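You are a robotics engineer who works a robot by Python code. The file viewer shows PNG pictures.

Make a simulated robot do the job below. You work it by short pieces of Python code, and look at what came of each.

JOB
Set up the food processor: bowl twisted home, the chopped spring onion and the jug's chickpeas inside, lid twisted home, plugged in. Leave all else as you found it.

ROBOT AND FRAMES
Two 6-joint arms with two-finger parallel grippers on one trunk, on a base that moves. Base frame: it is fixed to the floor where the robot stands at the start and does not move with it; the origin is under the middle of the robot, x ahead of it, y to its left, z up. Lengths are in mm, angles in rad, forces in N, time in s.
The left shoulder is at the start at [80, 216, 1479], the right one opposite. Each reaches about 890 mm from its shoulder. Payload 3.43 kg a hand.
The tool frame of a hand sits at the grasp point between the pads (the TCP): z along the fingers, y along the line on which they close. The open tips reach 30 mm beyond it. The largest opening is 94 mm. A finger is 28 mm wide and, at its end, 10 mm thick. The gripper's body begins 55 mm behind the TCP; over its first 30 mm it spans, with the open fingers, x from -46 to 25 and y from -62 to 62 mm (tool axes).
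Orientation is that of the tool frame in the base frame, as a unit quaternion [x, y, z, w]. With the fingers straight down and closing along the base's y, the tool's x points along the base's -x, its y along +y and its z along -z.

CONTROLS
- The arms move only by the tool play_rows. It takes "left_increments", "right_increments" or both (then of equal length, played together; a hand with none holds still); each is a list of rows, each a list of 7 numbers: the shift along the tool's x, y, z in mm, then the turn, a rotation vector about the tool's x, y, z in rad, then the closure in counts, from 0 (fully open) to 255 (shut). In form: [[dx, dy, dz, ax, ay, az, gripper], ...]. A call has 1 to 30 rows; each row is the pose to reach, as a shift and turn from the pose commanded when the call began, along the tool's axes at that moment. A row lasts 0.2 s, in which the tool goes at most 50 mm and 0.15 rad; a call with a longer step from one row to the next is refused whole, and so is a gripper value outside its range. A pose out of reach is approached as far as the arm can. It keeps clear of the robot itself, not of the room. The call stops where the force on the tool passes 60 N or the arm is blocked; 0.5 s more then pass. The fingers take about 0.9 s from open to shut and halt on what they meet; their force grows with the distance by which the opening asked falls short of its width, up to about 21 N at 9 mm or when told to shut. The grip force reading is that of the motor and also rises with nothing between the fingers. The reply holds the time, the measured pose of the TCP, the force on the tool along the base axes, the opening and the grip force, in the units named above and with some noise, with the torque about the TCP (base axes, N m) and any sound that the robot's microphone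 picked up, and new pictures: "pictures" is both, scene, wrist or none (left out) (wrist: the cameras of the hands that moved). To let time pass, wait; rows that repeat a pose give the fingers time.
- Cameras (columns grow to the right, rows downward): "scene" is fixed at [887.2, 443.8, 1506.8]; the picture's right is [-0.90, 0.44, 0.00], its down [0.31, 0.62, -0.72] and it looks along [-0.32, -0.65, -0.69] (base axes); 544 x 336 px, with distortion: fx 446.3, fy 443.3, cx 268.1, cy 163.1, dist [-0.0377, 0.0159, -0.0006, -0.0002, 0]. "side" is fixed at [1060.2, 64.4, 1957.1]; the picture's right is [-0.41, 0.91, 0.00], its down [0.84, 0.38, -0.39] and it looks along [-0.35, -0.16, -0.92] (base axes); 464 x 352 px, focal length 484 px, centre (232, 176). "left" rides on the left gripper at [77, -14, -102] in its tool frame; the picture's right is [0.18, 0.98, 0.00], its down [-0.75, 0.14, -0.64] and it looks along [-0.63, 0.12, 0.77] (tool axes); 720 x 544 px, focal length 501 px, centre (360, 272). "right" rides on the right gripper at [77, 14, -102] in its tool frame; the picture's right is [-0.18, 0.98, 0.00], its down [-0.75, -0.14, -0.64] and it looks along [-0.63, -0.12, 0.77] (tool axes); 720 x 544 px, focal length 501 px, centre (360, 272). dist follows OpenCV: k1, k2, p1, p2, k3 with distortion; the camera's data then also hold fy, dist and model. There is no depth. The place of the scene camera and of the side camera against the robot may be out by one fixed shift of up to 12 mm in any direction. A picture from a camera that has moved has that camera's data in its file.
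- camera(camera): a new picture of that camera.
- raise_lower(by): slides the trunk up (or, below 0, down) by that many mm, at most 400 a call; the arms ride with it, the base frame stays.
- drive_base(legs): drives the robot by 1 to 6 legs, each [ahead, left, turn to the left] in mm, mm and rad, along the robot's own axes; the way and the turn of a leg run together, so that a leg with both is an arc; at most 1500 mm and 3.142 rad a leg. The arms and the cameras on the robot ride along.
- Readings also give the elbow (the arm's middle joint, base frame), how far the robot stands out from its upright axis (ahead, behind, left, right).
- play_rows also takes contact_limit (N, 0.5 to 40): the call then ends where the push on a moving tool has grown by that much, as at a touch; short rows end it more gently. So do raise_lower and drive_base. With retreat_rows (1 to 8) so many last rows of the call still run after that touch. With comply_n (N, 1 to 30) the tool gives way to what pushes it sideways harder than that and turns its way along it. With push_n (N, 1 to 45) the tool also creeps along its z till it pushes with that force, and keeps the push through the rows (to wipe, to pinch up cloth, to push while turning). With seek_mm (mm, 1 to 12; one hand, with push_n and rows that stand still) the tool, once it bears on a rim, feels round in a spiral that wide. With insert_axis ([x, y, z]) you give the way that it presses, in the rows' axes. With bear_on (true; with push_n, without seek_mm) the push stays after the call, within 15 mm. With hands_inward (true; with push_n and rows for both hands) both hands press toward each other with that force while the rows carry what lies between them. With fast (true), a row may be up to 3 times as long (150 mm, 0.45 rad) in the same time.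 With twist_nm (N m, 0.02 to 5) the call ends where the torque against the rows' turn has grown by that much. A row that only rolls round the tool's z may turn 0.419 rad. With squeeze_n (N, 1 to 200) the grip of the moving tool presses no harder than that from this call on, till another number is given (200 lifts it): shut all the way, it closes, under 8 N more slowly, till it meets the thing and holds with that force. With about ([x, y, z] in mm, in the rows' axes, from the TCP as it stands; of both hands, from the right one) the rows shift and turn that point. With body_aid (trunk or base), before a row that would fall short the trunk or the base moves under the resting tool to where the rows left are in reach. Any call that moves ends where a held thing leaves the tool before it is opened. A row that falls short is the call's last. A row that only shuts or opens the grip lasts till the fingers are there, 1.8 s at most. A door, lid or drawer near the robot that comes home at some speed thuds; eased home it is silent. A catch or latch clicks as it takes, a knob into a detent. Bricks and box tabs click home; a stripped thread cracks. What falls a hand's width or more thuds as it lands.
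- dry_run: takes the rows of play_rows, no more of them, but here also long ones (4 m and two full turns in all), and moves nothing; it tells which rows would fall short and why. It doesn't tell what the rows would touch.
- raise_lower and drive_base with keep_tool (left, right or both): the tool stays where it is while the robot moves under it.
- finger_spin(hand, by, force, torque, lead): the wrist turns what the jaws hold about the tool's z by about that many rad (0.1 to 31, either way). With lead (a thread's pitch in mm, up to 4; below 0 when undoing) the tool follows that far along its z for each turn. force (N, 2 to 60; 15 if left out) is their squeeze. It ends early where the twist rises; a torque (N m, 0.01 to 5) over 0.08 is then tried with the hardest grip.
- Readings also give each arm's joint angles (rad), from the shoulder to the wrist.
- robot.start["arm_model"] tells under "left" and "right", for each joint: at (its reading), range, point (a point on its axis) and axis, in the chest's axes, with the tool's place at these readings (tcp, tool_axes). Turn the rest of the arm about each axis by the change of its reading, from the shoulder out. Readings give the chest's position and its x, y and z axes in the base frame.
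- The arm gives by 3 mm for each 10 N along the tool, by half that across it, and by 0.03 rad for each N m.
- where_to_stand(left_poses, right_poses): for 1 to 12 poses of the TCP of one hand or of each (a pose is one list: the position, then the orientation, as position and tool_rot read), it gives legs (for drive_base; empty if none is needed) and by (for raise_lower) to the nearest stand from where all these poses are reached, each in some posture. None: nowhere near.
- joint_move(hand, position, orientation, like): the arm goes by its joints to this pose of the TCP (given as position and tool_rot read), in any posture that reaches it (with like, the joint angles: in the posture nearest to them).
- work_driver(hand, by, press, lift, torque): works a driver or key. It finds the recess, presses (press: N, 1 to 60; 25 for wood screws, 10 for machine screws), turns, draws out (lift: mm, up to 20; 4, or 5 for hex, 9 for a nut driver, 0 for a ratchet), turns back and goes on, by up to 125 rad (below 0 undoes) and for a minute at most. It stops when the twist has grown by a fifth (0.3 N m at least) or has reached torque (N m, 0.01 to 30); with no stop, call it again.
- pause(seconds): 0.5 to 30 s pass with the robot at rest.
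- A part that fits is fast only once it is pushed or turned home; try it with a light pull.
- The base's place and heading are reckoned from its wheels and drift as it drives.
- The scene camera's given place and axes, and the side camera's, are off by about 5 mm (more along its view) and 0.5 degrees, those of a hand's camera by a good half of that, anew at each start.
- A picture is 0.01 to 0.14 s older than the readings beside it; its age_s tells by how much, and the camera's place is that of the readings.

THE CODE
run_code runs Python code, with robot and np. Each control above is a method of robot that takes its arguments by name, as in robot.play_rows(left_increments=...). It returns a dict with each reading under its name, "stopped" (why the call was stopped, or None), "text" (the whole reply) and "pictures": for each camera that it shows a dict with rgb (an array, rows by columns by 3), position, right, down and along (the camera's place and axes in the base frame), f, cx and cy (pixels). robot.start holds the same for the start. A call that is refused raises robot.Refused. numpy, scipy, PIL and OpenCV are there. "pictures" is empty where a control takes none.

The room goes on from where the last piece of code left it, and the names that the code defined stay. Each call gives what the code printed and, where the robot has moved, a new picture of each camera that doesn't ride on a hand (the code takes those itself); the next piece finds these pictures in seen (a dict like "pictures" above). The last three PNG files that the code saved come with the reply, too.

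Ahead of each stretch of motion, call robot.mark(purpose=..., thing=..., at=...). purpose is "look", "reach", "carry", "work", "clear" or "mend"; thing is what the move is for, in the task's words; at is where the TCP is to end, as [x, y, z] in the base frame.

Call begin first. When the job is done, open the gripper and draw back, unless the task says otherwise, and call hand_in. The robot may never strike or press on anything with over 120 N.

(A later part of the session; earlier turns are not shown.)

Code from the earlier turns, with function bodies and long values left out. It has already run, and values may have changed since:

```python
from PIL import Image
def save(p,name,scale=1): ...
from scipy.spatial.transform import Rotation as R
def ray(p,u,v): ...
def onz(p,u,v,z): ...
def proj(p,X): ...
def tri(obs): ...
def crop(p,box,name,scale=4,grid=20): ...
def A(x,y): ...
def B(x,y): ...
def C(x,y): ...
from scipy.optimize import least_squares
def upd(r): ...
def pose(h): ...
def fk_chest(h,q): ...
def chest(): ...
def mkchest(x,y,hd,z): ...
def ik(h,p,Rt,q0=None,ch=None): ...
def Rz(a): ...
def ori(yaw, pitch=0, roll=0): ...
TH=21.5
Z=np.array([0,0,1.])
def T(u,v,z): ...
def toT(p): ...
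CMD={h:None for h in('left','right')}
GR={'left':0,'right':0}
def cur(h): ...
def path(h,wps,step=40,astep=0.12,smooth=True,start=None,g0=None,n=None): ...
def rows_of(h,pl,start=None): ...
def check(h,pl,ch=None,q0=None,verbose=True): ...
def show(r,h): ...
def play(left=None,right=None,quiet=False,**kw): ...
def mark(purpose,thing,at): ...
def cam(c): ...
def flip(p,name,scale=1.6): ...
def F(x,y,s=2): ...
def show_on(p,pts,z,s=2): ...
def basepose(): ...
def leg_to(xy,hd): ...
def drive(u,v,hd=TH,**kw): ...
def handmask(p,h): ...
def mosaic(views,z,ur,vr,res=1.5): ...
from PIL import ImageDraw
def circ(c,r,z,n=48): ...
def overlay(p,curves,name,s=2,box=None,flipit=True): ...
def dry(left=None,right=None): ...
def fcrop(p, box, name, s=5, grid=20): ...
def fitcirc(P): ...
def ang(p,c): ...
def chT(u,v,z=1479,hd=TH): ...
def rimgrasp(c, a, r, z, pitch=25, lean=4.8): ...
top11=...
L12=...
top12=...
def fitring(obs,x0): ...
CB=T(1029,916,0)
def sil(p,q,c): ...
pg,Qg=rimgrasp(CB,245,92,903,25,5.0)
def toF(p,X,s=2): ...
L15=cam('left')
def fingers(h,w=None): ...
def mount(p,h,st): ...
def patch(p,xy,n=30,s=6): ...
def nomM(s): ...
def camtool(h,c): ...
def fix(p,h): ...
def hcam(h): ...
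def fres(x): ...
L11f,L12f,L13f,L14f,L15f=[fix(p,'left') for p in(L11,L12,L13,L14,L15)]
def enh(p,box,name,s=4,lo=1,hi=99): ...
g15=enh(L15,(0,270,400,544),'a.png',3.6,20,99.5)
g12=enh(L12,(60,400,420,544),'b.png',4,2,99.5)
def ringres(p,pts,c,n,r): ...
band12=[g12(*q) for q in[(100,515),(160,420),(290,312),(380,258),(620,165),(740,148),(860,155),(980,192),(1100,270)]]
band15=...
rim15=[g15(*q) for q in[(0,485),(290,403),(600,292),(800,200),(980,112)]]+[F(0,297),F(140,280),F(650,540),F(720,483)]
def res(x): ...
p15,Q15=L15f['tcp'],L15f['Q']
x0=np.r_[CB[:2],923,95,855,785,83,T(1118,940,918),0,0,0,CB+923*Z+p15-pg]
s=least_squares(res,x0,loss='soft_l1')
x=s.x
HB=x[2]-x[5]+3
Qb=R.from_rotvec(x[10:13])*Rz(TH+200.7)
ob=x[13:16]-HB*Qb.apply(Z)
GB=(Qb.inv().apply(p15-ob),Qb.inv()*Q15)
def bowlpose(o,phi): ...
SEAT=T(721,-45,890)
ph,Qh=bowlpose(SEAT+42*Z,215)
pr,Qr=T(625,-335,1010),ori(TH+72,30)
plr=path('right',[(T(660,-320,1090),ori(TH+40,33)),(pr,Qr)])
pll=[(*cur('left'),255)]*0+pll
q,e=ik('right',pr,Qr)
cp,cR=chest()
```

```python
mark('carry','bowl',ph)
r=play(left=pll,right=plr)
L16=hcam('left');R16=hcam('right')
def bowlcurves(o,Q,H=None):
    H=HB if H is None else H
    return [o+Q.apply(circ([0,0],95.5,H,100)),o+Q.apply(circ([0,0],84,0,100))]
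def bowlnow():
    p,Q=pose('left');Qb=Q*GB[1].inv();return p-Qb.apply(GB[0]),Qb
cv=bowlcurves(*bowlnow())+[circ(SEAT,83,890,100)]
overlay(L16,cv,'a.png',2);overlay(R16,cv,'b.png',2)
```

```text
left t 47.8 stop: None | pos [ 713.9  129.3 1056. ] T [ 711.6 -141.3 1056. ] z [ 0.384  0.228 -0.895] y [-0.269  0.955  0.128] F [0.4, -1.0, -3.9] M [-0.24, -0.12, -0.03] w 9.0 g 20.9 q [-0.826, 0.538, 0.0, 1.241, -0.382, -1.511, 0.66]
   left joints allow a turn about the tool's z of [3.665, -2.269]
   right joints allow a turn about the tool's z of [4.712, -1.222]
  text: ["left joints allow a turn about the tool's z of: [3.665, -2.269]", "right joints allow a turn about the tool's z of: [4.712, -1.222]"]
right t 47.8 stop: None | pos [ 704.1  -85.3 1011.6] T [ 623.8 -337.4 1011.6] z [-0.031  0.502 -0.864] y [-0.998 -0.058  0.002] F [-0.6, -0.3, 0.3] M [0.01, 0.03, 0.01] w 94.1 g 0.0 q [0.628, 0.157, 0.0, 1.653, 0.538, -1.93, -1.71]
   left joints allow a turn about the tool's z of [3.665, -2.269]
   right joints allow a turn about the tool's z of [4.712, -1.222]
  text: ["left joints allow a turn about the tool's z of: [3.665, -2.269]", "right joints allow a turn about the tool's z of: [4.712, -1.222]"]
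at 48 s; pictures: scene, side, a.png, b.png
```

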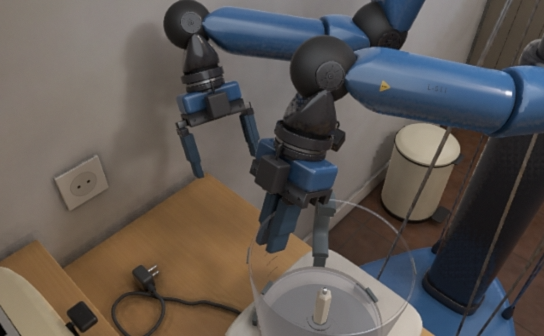

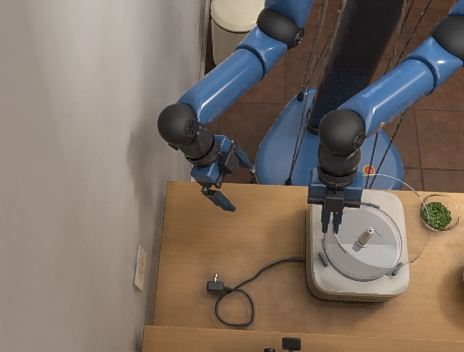

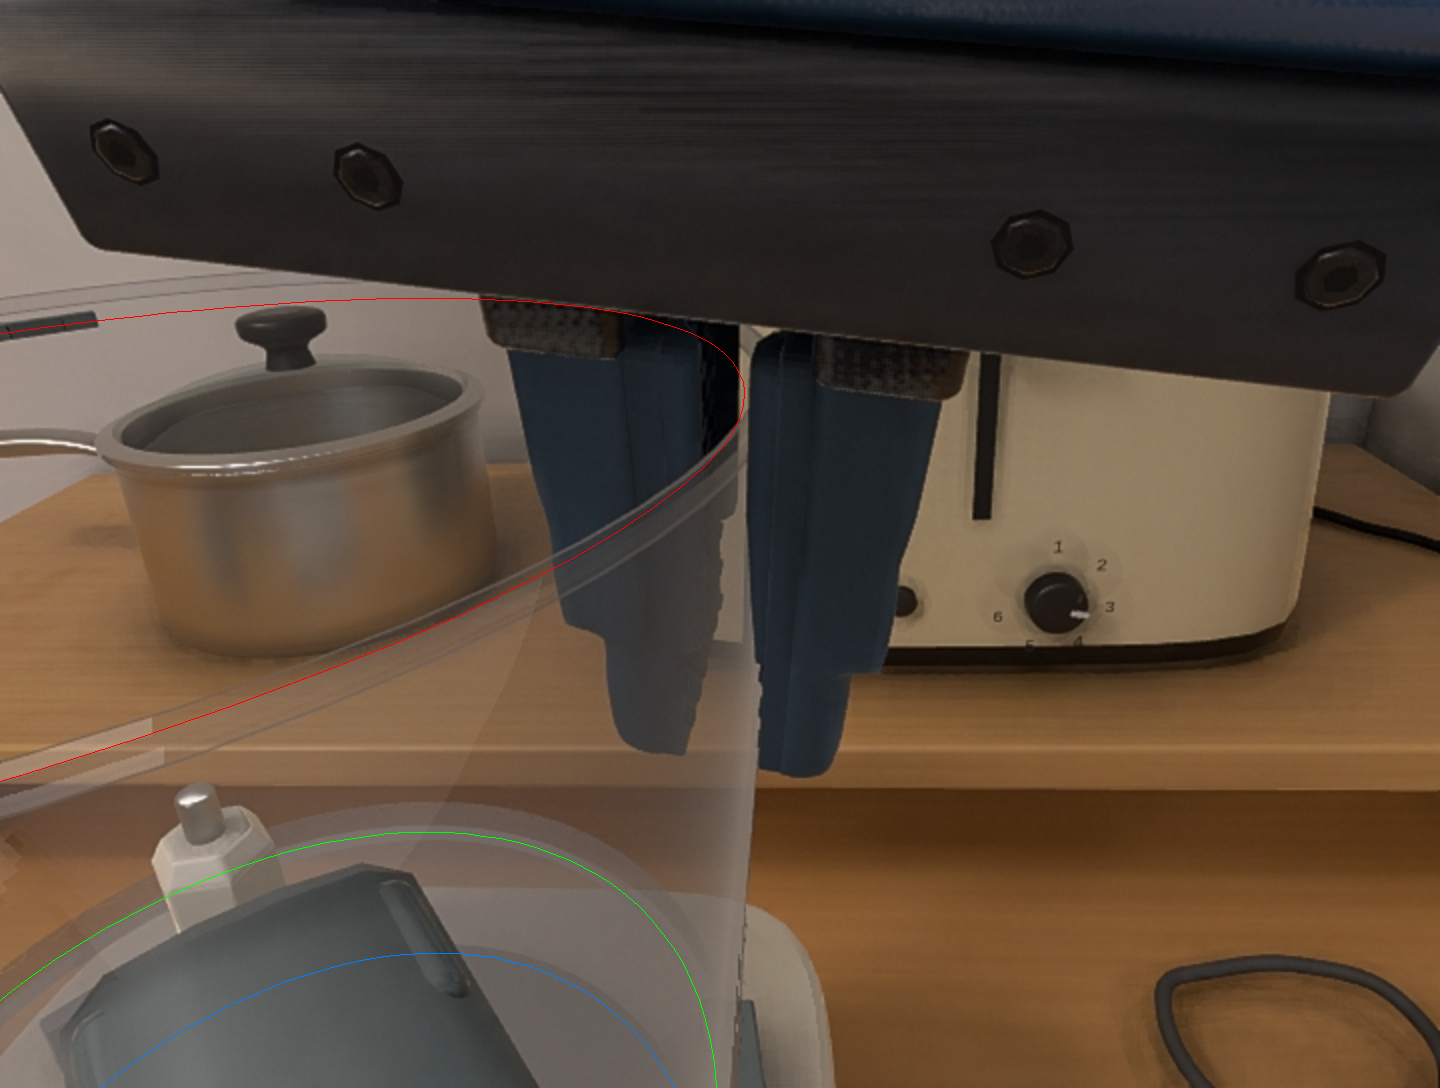

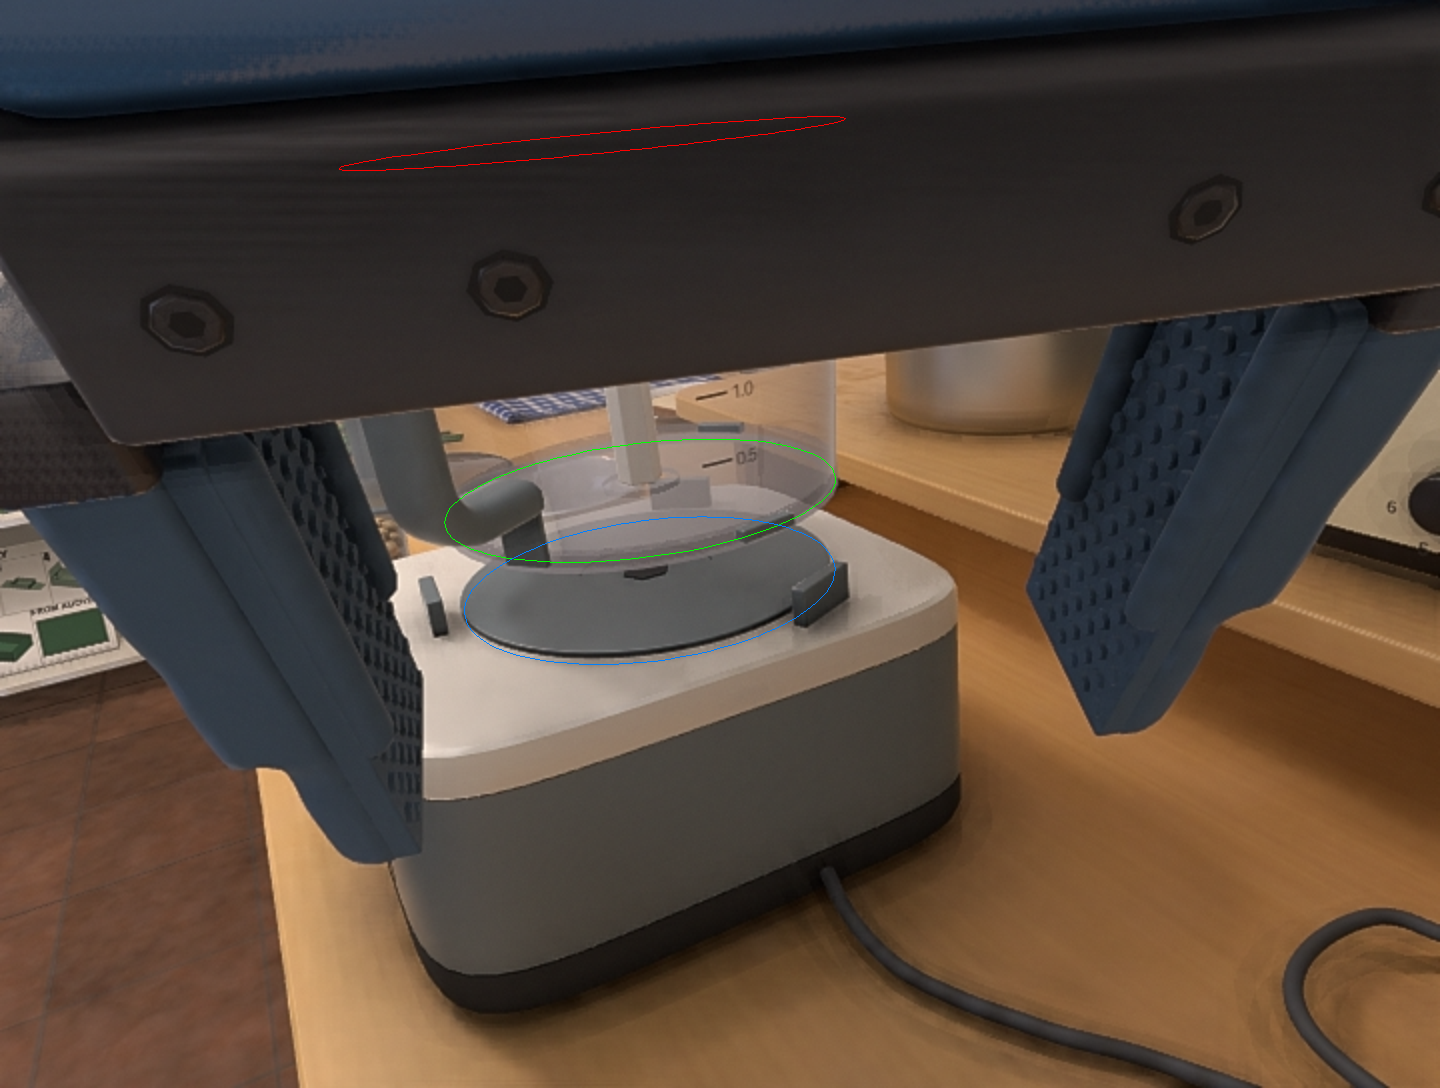

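```python
S3,D3=seen['scene'],seen['side']
g16=enh(R16,(170,170,490,350),'a.png',4.5,0.5,99.8)
crop(S3,(230,190,430,336),'b.png',7)
crop(D3,(300,165,440,300),'c.png',9)
```

```text
at 48 s; pictures: a.png, b.png, c.png
```

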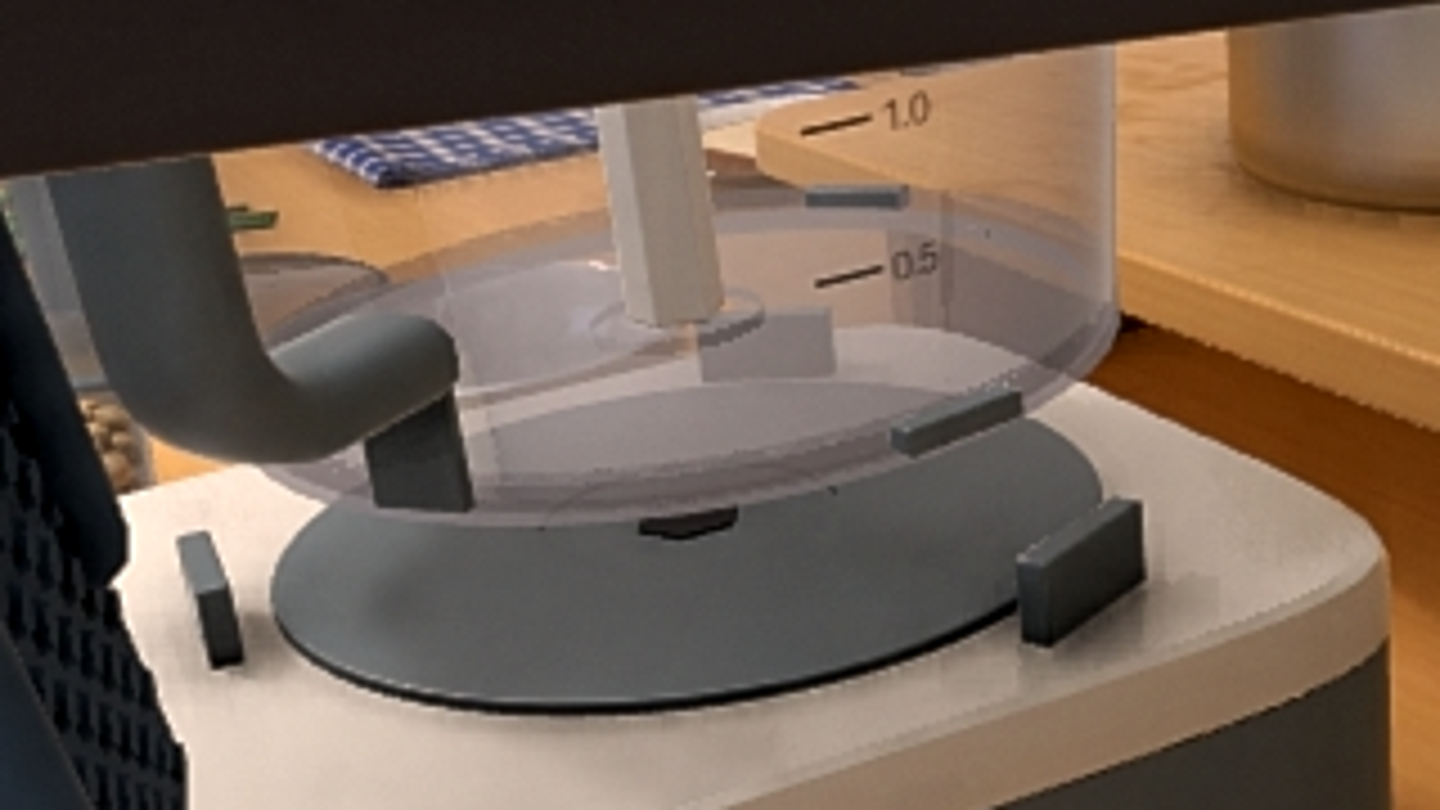

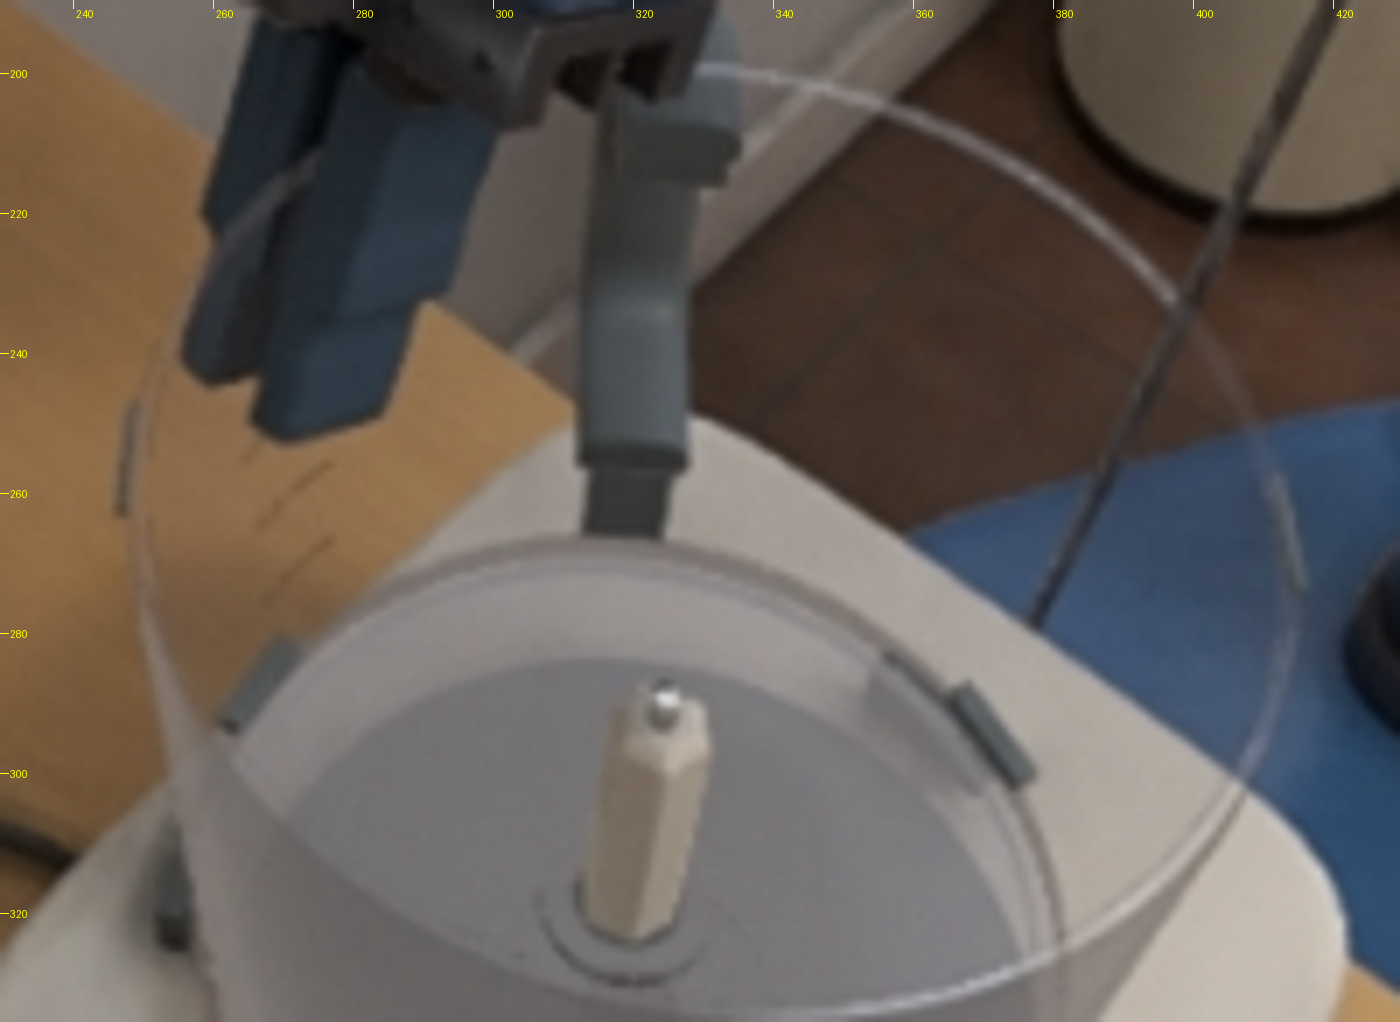

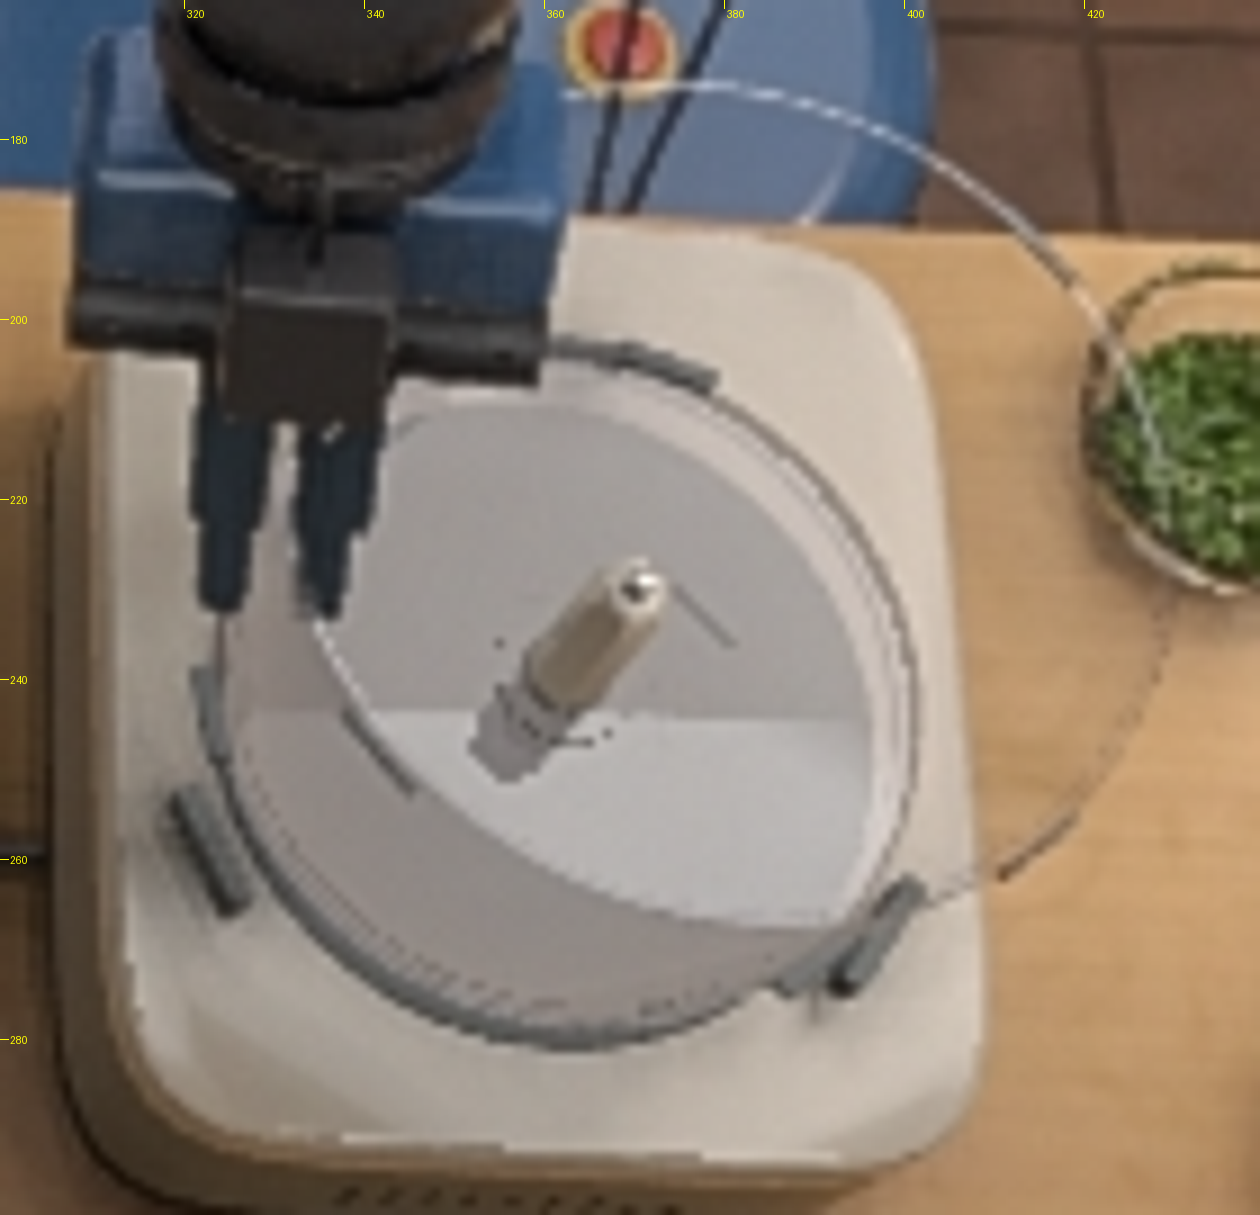

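```python
def cc(box,s): return lambda x,y:(x/s+box[0]-0.5,y/s+box[1]-0.5)
s3=cc((230,190),7);d3=cc((300,165),9)
def pert(p,c):
    o=dict(p);Q=R.from_rotvec(c[:3]);o['position']=np.array(p['position'])+c[3:6]
    for k in('right','down','along'): o[k]=Q.apply(p[k])
    return o
discR=[g16(*q) for q in[(272,590),(290,628),(400,688),(560,704),(750,691),(900,651),(1010,601),(1103,490),(1075,445),(900,385),(780,381),(600,395),(490,425),(320,515)]]
discS=[B(*q) for q in[(311,660),(330,580),(400,490),(500,432),(580,420),(680,432),(780,485),(850,565),(888,660)]]
discD=[C(*q) for q in[(813,320),(840,245),(900,206),(960,199),(1030,222),(1085,275),(1108,350),(1090,425),(1040,470),(975,486),(900,468),(835,405)]]
botR=[g16(*q) for q in[(260,465),(370,511),(540,528),(700,512),(1060,395),(1118,330)]]
rimS=[s3(*q) for q in[(720,68),(850,95),(1000,165),(1150,270),(1250,410),(1298,590),(1270,740),(1180,860),(1050,960),(800,1015),(137,500),(200,280)]]
rimD=[d3(*q) for q in[(570,95),(700,86),(800,100),(900,140),(1000,205),(1110,330),(1165,470),(1165,640),(1130,730),(930,905),(800,928),(600,895),(440,805),(320,630)]]
def pol(r,a,z): return np.array([r*np.cos(np.radians(a)),r*np.sin(np.radians(a)),z])
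def res(x):
    cs=x[0:3];rs=x[3];o=x[4:7];Q=R.from_rotvec(x[7:10])*Rz(TH+215);n=Q.apply(Z);H,rr,rb,zp,zf,rt,zt=x[10:17]
    Sx,Dx,Lx=pert(S3,x[17:23]),pert(D3,x[23:29]),pert(L16,x[29:35]);rl,zl,al=x[35:38]
    W=lambda X:o+Q.apply(X)
    P=lambda p,X,q:list(proj(p,X)[0]-np.array(q))
    out=ringres(R16,discR,cs,Z,rs)+ringres(Sx,discS,cs,Z,rs)+ringres(Dx,discD,cs,Z,rs)+P(Sx,cs,B(601,668))+P(Dx,cs,C(961,338))
    out+=ringres(R16,botR,o,n,rb)+ringres(Sx,rimS,W(H*Z),n,rr)+ringres(Dx,rimD,W(H*Z),n,rr)
    out+=P(R16,W(zf*Z),g16(673,313))+P(Sx,W(zf*Z),s3(630,912))+P(Sx,W(zp*Z),s3(664,700))+P(Dx,W(zp*Z),d3(638,583))+P(Lx,W(zp*Z),F(196,797))
    out+=P(R16,W(pol(rt,60,zt)),g16(955,412))+P(R16,W(pol(rt,180,zt)),g16(857,192))+P(Sx,W(pol(rt,60,zt)),s3(262,680))+P(Sx,W(pol(rt,-60,zt)),s3(990,735))+P(Dx,W(pol(rt,60,zt)),d3(208,715))+P(Dx,W(pol(rt,-60,zt)),d3(670,367))
    LG=lambda a:cs+pol(rl,TH+al+a,zl)
    out+=P(R16,LG(180),g16(202,563))+P(R16,LG(-60),g16(1080,533))+P(R16,LG(60),g16(765,315))+P(Sx,LG(180),B(823,451))+P(Sx,LG(-60),B(288,556))+P(Dx,LG(180),C(968,174))+P(Dx,LG(-60),C(813,394))+P(Dx,LG(60),C(1111,434))
    out+=list(x[17:20]/0.009)+list(x[20:23]/10)+list(x[23:26]/0.009)+list(x[26:29]/10)+list(x[29:32]/0.004)+list(x[32:35]/2)
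    return np.array(out)
ob,Qb=bowlnow()
x0=np.r_[SEAT,83,ob,0,0,0,140,94,84,75,5,87,5,np.zeros(18),95,12,0]
s=least_squares(res,x0,loss='soft_l1');x=s.x
print('seat',toT(x[:3]),x[3].round(1),'bowl',toT(x[4:7]),'rot',np.degrees(toT(x[7:10]*1000)/1000).round(2),'dims',x[10:17].round(1),'lugs',x[35:].round(1));print(x[17:35].round(3));print(s.fun.round(1))
XF=x.copy()
```

```text
seat [719.3 -45.5 895.3] 82.2 bowl [721.1 -49.7 930.9] rot [ 0.52 -1.48  3.79] dims [145.3  93.4  83.5  79.1   7.2  85.6   7. ] lugs [93.5 12.8 -5.2]
[-0.003  0.007  0.004 -5.964  2.674 -1.43   0.004 -0.002 -0.001 -7.652  4.548 -4.51  -0.     0.001  0.001 -1.317  0.398 -0.362]
[-0.2 -0.7  0.3  0.   0.7  0.1 -0.3  0.1 -0.4 -0.  -0.1  1.2  0.7 -0.7  0.5  0.1 -1.1 -0.5 -0.4  0.5  0.6  0.2 -0.2 -0.1  0.3 -0.1  0.   0.2  0.4  0.2  0.3 -0.   0.   0.2 -0.1  0.3  0.7 -0.4 -0.1
 -0.1 -0.5  0.5 -0.  -0.1  0.2  0.1 -0.2 -1.3 -0.   0.1  0.7  0.7 -0.6 -0.  -0.7  0.   0.  -0.  -0.2  0.1 -0.   0.1  0.2  0.1  0.1 -0.1  0.3  0.1  0.1  0.7 -0.4 -1.3 -0.2  0.  -1.4  0.6 -0.   0.4
  0.1  0.1 -0.1  0.  -0.2 -0.4  0.4  0.1  1.   0.3 -0.4  0.5 -0.  -0.1  0.1  0.2  0.1 -0.1 -0.2 -0.1  0.1 -0.8  0.1  0.4  0.2  0.6 -0.1  0.1  0.3  0.3  0.2 -0.4  0.8  0.5 -0.6  0.3 -0.1  0.4 -0.2
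 -0.1 -0.8  0.5 -0.5 -0.   0.1  0.2 -0.7  0.2 -0.2]
at 48 s; pictures: none, as the robot has not moved
```

```python
SEAT=XF[:3].copy();HB=XF[10];AL=XF[37]
SC,DC=XF[17:23].copy(),XF[23:29].copy()
ob=XF[4:7];Qb=R.from_rotvec(XF[7:10])*Rz(TH+215)
pc,Qc=cur('left')
GB=(Qb.inv().apply(pc-ob),Qb.inv()*Qc)   # against the commanded pose
p1,Q1=bowlpose(SEAT+16*Z,207);p2,Q2=bowlpose(SEAT-5*Z,207)
mark('carry','bowl',p2)
pl=path('left',[(p1,Q1,255)],step=8,astep=0.05)+[(p1+(p2-p1)*t,Q1,255) for t in np.linspace(0,1,7)[1:]]
r=play(left=pl,contact_limit=7)
ob,Qb=bowlnow();print(toT(ob-SEAT))
R17=hcam('right');g17=enh(R17,(170,190,490,370),'a.png',4.5,0.5,99.8)
```

```text
left t 50.9 stop: stopped in row 12 (left hand): the force on the tool changed by as much as was asked; the commanded pose now lies on the row's line, as far along as the tool got | pos [ 695.9  131.7 1021.1] T [ 695.7 -132.5 1021.1] z [ 0.4    0.134 -0.907] y [-0.067  0.991  0.116] F [3.4, -1.5, -4.8] M [-0.3, -0.11, -0.12] w 9.0 g 21.0 q [-0.806, 0.44, 0.0, 1.306, -0.293, -1.421, 0.463]
   left joints allow a turn about the tool's z of [3.316, -2.443]
   stopped in row 12 (left hand) the force on the tool changed by as much as was asked; the commanded pose now lies on the row's line, as far along as the tool got
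  text: ["left joints allow a turn about the tool's z of: [3.316, -2.443]"]
[-0.  -2.3  0.5]
at 51 s; pictures: scene, side, a.png
```

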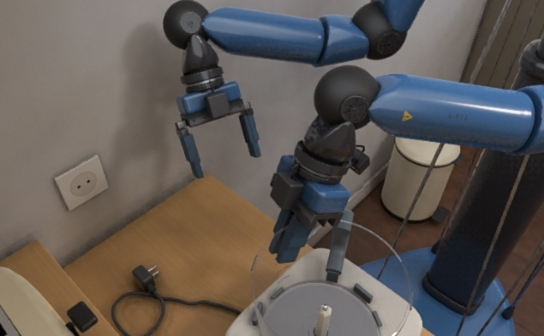

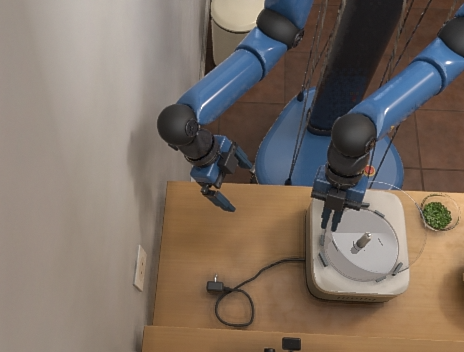

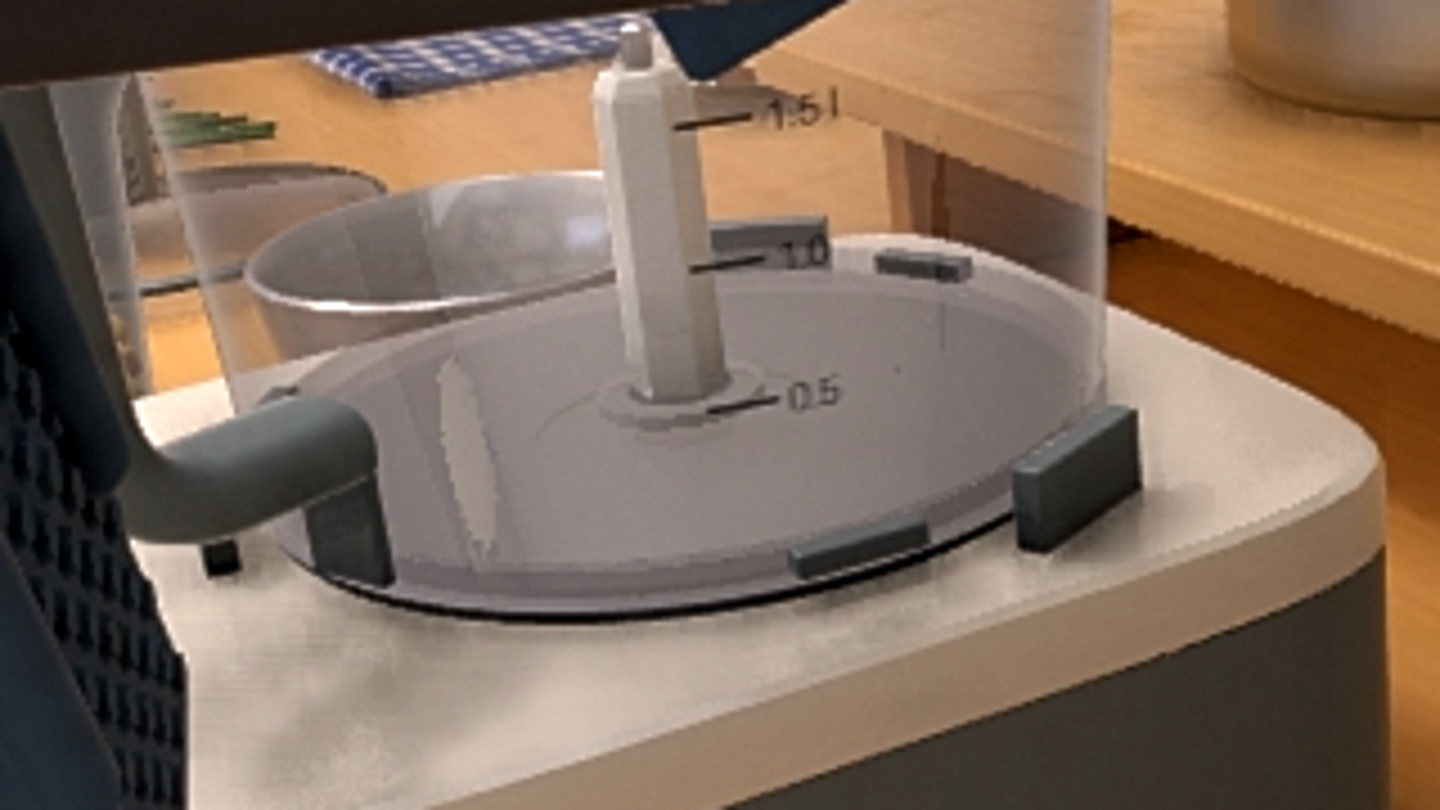

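```python
def twist(h,c,deg,dz=0,per=2.5,g=255,**kw):
    p,Q=pose(h);n=int(np.ceil(abs(deg)/per));rows=[]
    for i in range(1,n+1):
        rows.append(list(map(float,np.r_[Q.inv().apply(Z*dz*min(1,i/2)),Q.inv().apply(Z*np.radians(deg*i/n))]))+[g])
    ab=list(map(float,Q.inv().apply(np.r_[c[:2],p[2]]-p)))
    r=upd(robot.play_rows(**{h+'_increments':rows},about=ab,**kw));CMD[h]=None;GR[h]=g;show(r,h)
    p2,Q2=pose(h);d=(Q2*Q.inv()).as_rotvec();F_=np.array(r[h+'_ft_force']);M_=np.array(r[h+'_ft_torque'])
    print('turned',np.degrees(d).round(1),'dz',round(p2[2]-p[2],1),'axis torque',round(float((M_+np.cross(p2-np.r_[c[:2],p2[2]],F_)/1000)[2]),2))
    return r
mark('work','bowl',bowlpose(SEAT,175)[0])
r=twist('left',SEAT,-40,dz=-2,contact_limit=14)
R18=hcam('right');g18=enh(R18,(170,190,490,370),'a.png',4.5,0.5,99.8)
```

```text
left t 54.4 stop: stopped in row 15 (left hand): the force on the tool changed by as much as was asked; the commanded pose now lies on the row's line, as far along as the tool got | pos [ 647.6  136.9 1019.7] T [ 652.7 -110.  1019.7] z [ 0.411 -0.072 -0.909] y [0.441 0.888 0.129] F [-3.1, -0.8, -6.8] M [-0.22, 0.42, 0.04] w 9.6 g 21.6 q [-0.756, 0.251, 0.0, 1.583, -0.082, -1.41, -0.12]
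   left joints allow a turn about the tool's z of [2.793, -3.142]
   stopped in row 15 (left hand) the force on the tool changed by as much as was asked; the commanded pose now lies on the row's line, as far along as the tool got
  text: ["left joints allow a turn about the tool's z of: [2.793, -3.142]"]
turned [  0.8   0.3 -30.2] dz -1.4 axis torque -0.19
at 54 s; pictures: scene, side, a.png
```

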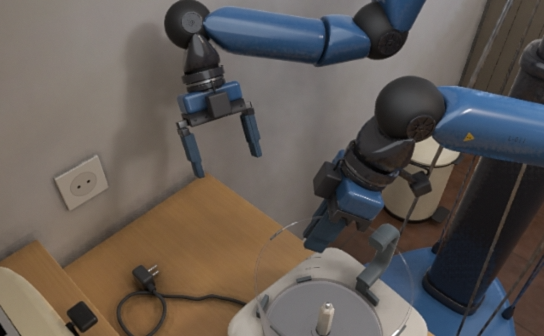

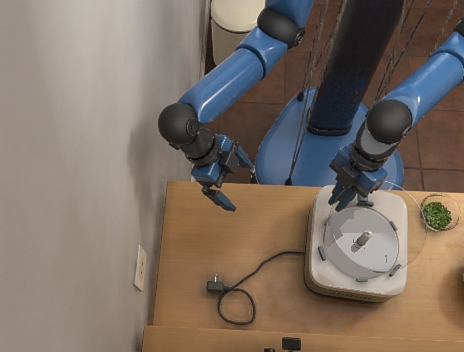

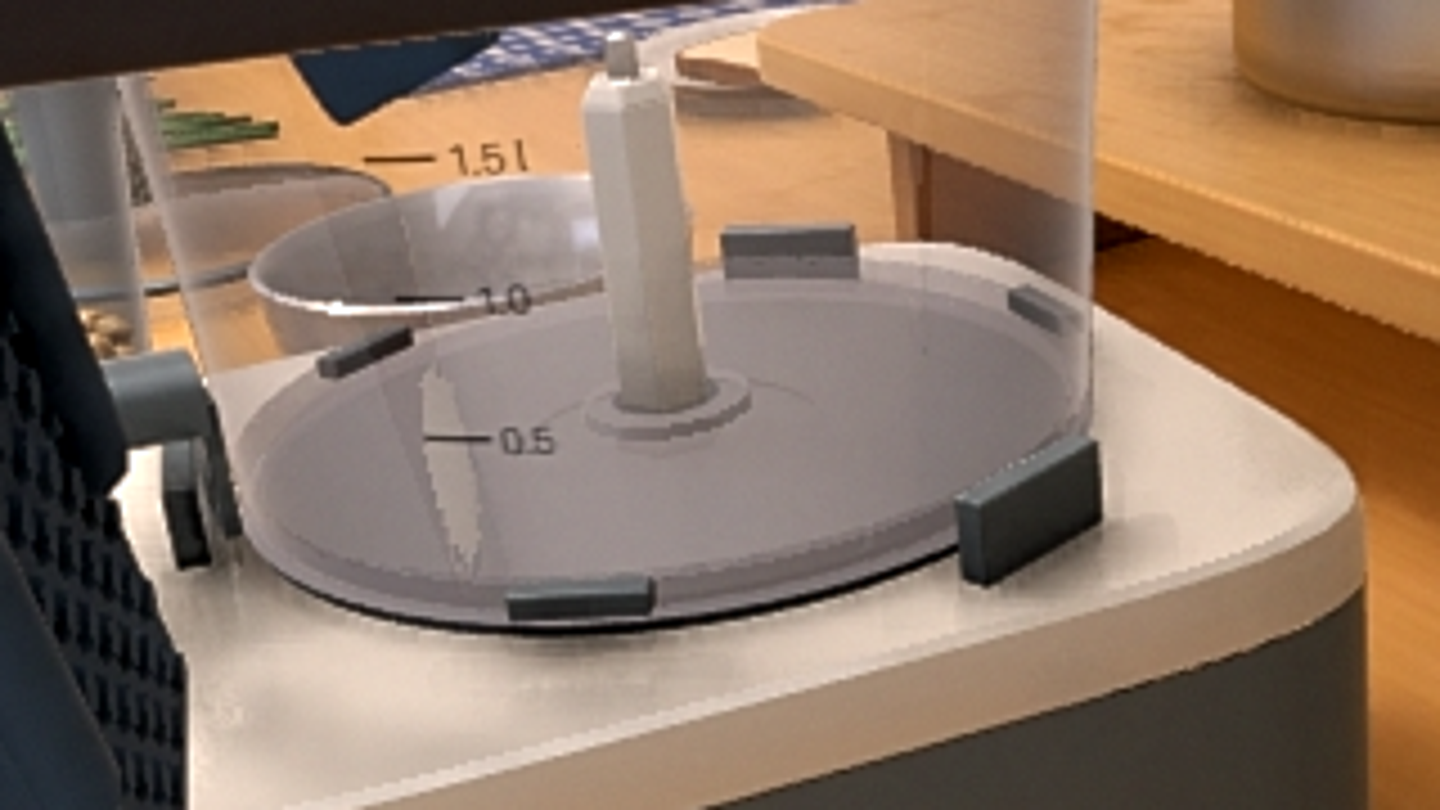

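```python
print(r['text'])
S4,D4=seen['scene'],seen['side']
crop(S4,(220,210,430,336),'b.png',7)
crop(D4,(295,170,435,310),'c.png',9)
for n,q,z in(('lug -60',(1030,473),908),('lug 60',(788,229),908),('lug180',(180,462),908),('tab60',(582,586),902.3),('tab180',(1040,301),902.3),('tab-60',(365,347),902.3),('post',(662,398),902.5)):
    print(n,toT(onz(R18,*g18(*q),z)))
```

```text
t: 54.4
left_position: [647.6, 136.9, 1019.7]
left_tool_rot: [0.236, 0.948, 0.015, 0.213]
left_ft_force: [-3.1, -0.8, -6.8]
left_ft_torque: [-0.22, 0.42, 0.04]
left_width: 9.6
left_gripper_force: 21.6
left_joint angles: [-0.756, 0.251, 0.0, 1.583, -0.082, -1.41, -0.12]
left_elbow: [268.8, 265.4, 1159.3]
right_position: [704.8, -85.4, 1011.5]
right_tool_rot: [0.703, -0.662, -0.191, -0.178]
right_ft_force: [0.4, 0.6, 0.1]
right_ft_torque: [-0.01, -0.02, 0.0]
right_width: 94.1
right_gripper_force: 0.1
right_joint angles: [0.628, 0.159, 0.0, 1.655, 0.538, -1.932, -1.71]
right_elbow: [405.4, -111.6, 1150.0]
left joints allow a turn about the tool's z of: [2.793, -3.142]
trunk travel left (down, up): [-833.0, 7.0]
robot x, y, heading: [156.6, 83.7, 0.382]
stands out: [508.0, 396.0, 349.0, 522.0]
chest position: [157.8, 83.2, 1501.0]
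chest axes: [[0.9275, 0.3737, -0.0002], [-0.3737, 0.9275, 0.0007], [0.0004, -0.0006, 1.0]]
stopped in row 15 (left hand): the force on the tool changed by as much as was asked; the commanded pose now lies on the row's line, as far along as the tool got
lug -60 [ 746.  -134.9  908. ]
lug 60 [776.6  25.5 908. ]
lug180 [624.1 -27.3 908. ]
tab60 [ 671.1 -116.   902.3]
tab180 [802.1 -45.4 902.3]
tab-60 [674.8  30.7 902.3]
post [714.8 -44.5 902.5]
at 54 s; pictures: b.png, c.png
```

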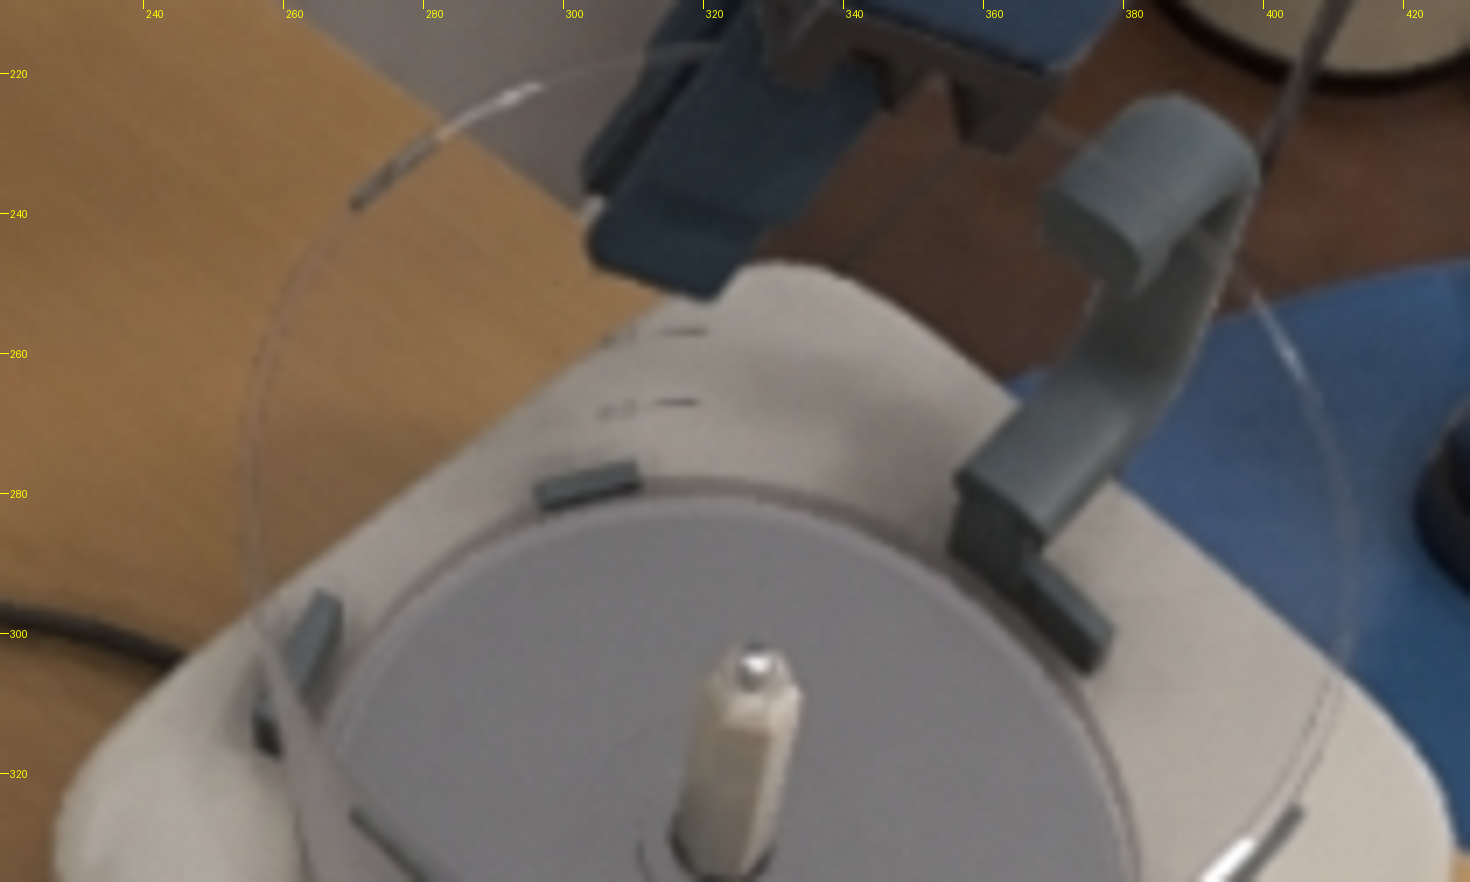

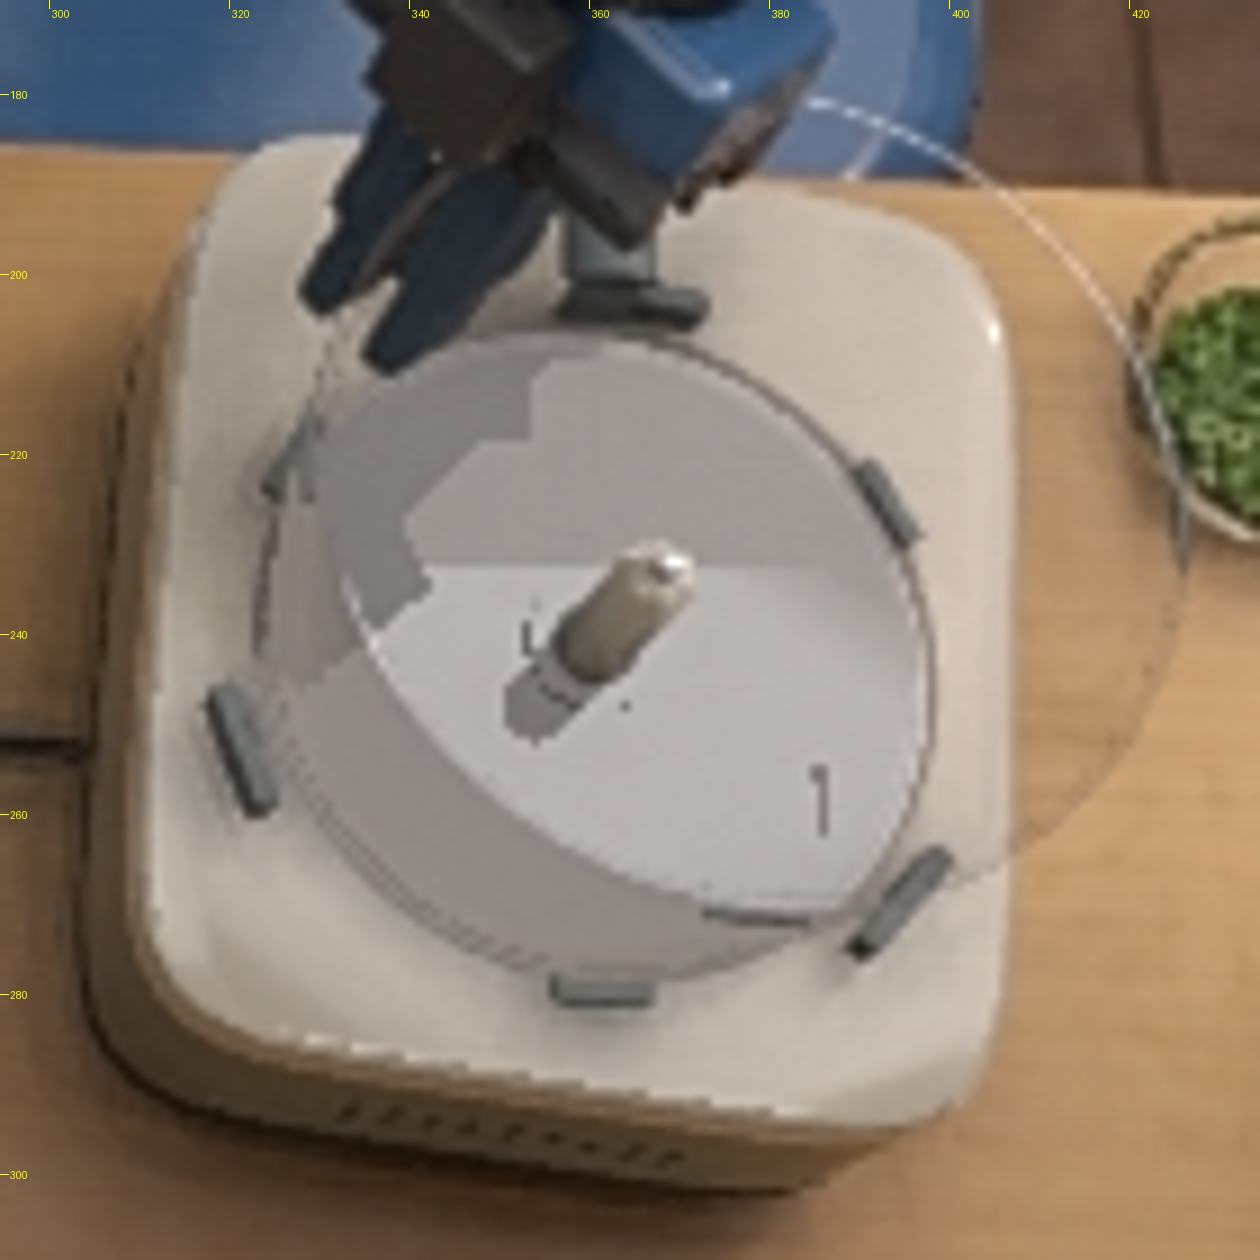

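```python
def Sx(p): return pert(p,SC)
def Dx(p): return pert(p,DC)
def topview(views,z,ur,vr,name,res=0.3,marks=(),grid=20):
    im=Image.fromarray(mosaic(views,z,ur,vr,res));d=ImageDraw.Draw(im)
    X=lambda u,v:((vr[1]-v)/res,(ur[1]-u)/res)
    for u in range((ur[0]//grid+1)*grid,ur[1],grid): x,y=X(u,vr[1]);d.line([0,y,10,y],fill=(255,255,0));d.text((12,y-5),str(u),fill=(255,255,0))
    for v in range((vr[0]//grid+1)*grid,vr[1],grid): x,y=X(ur[1],v);d.line([x,0,x,10],fill=(255,255,0));d.text((x+2,10),str(v),fill=(255,255,0))
    for m in marks: x,y=X(*m);d.line([x-8,y,x+8,y],fill=(255,0,0));d.line([x,y-8,x,y+8],fill=(255,0,0))
    im.save(name)
topview([(Dx(D4),None)],893,(560,880),(-200,110),'a.png',0.3,[(782,-143),(715,-45)])
topview([(R18,'right')],893,(560,880),(-200,110),'b.png',0.3,[(782,-143),(715,-45)])
```

```text
at 54 s; pictures: a.png, b.png
```

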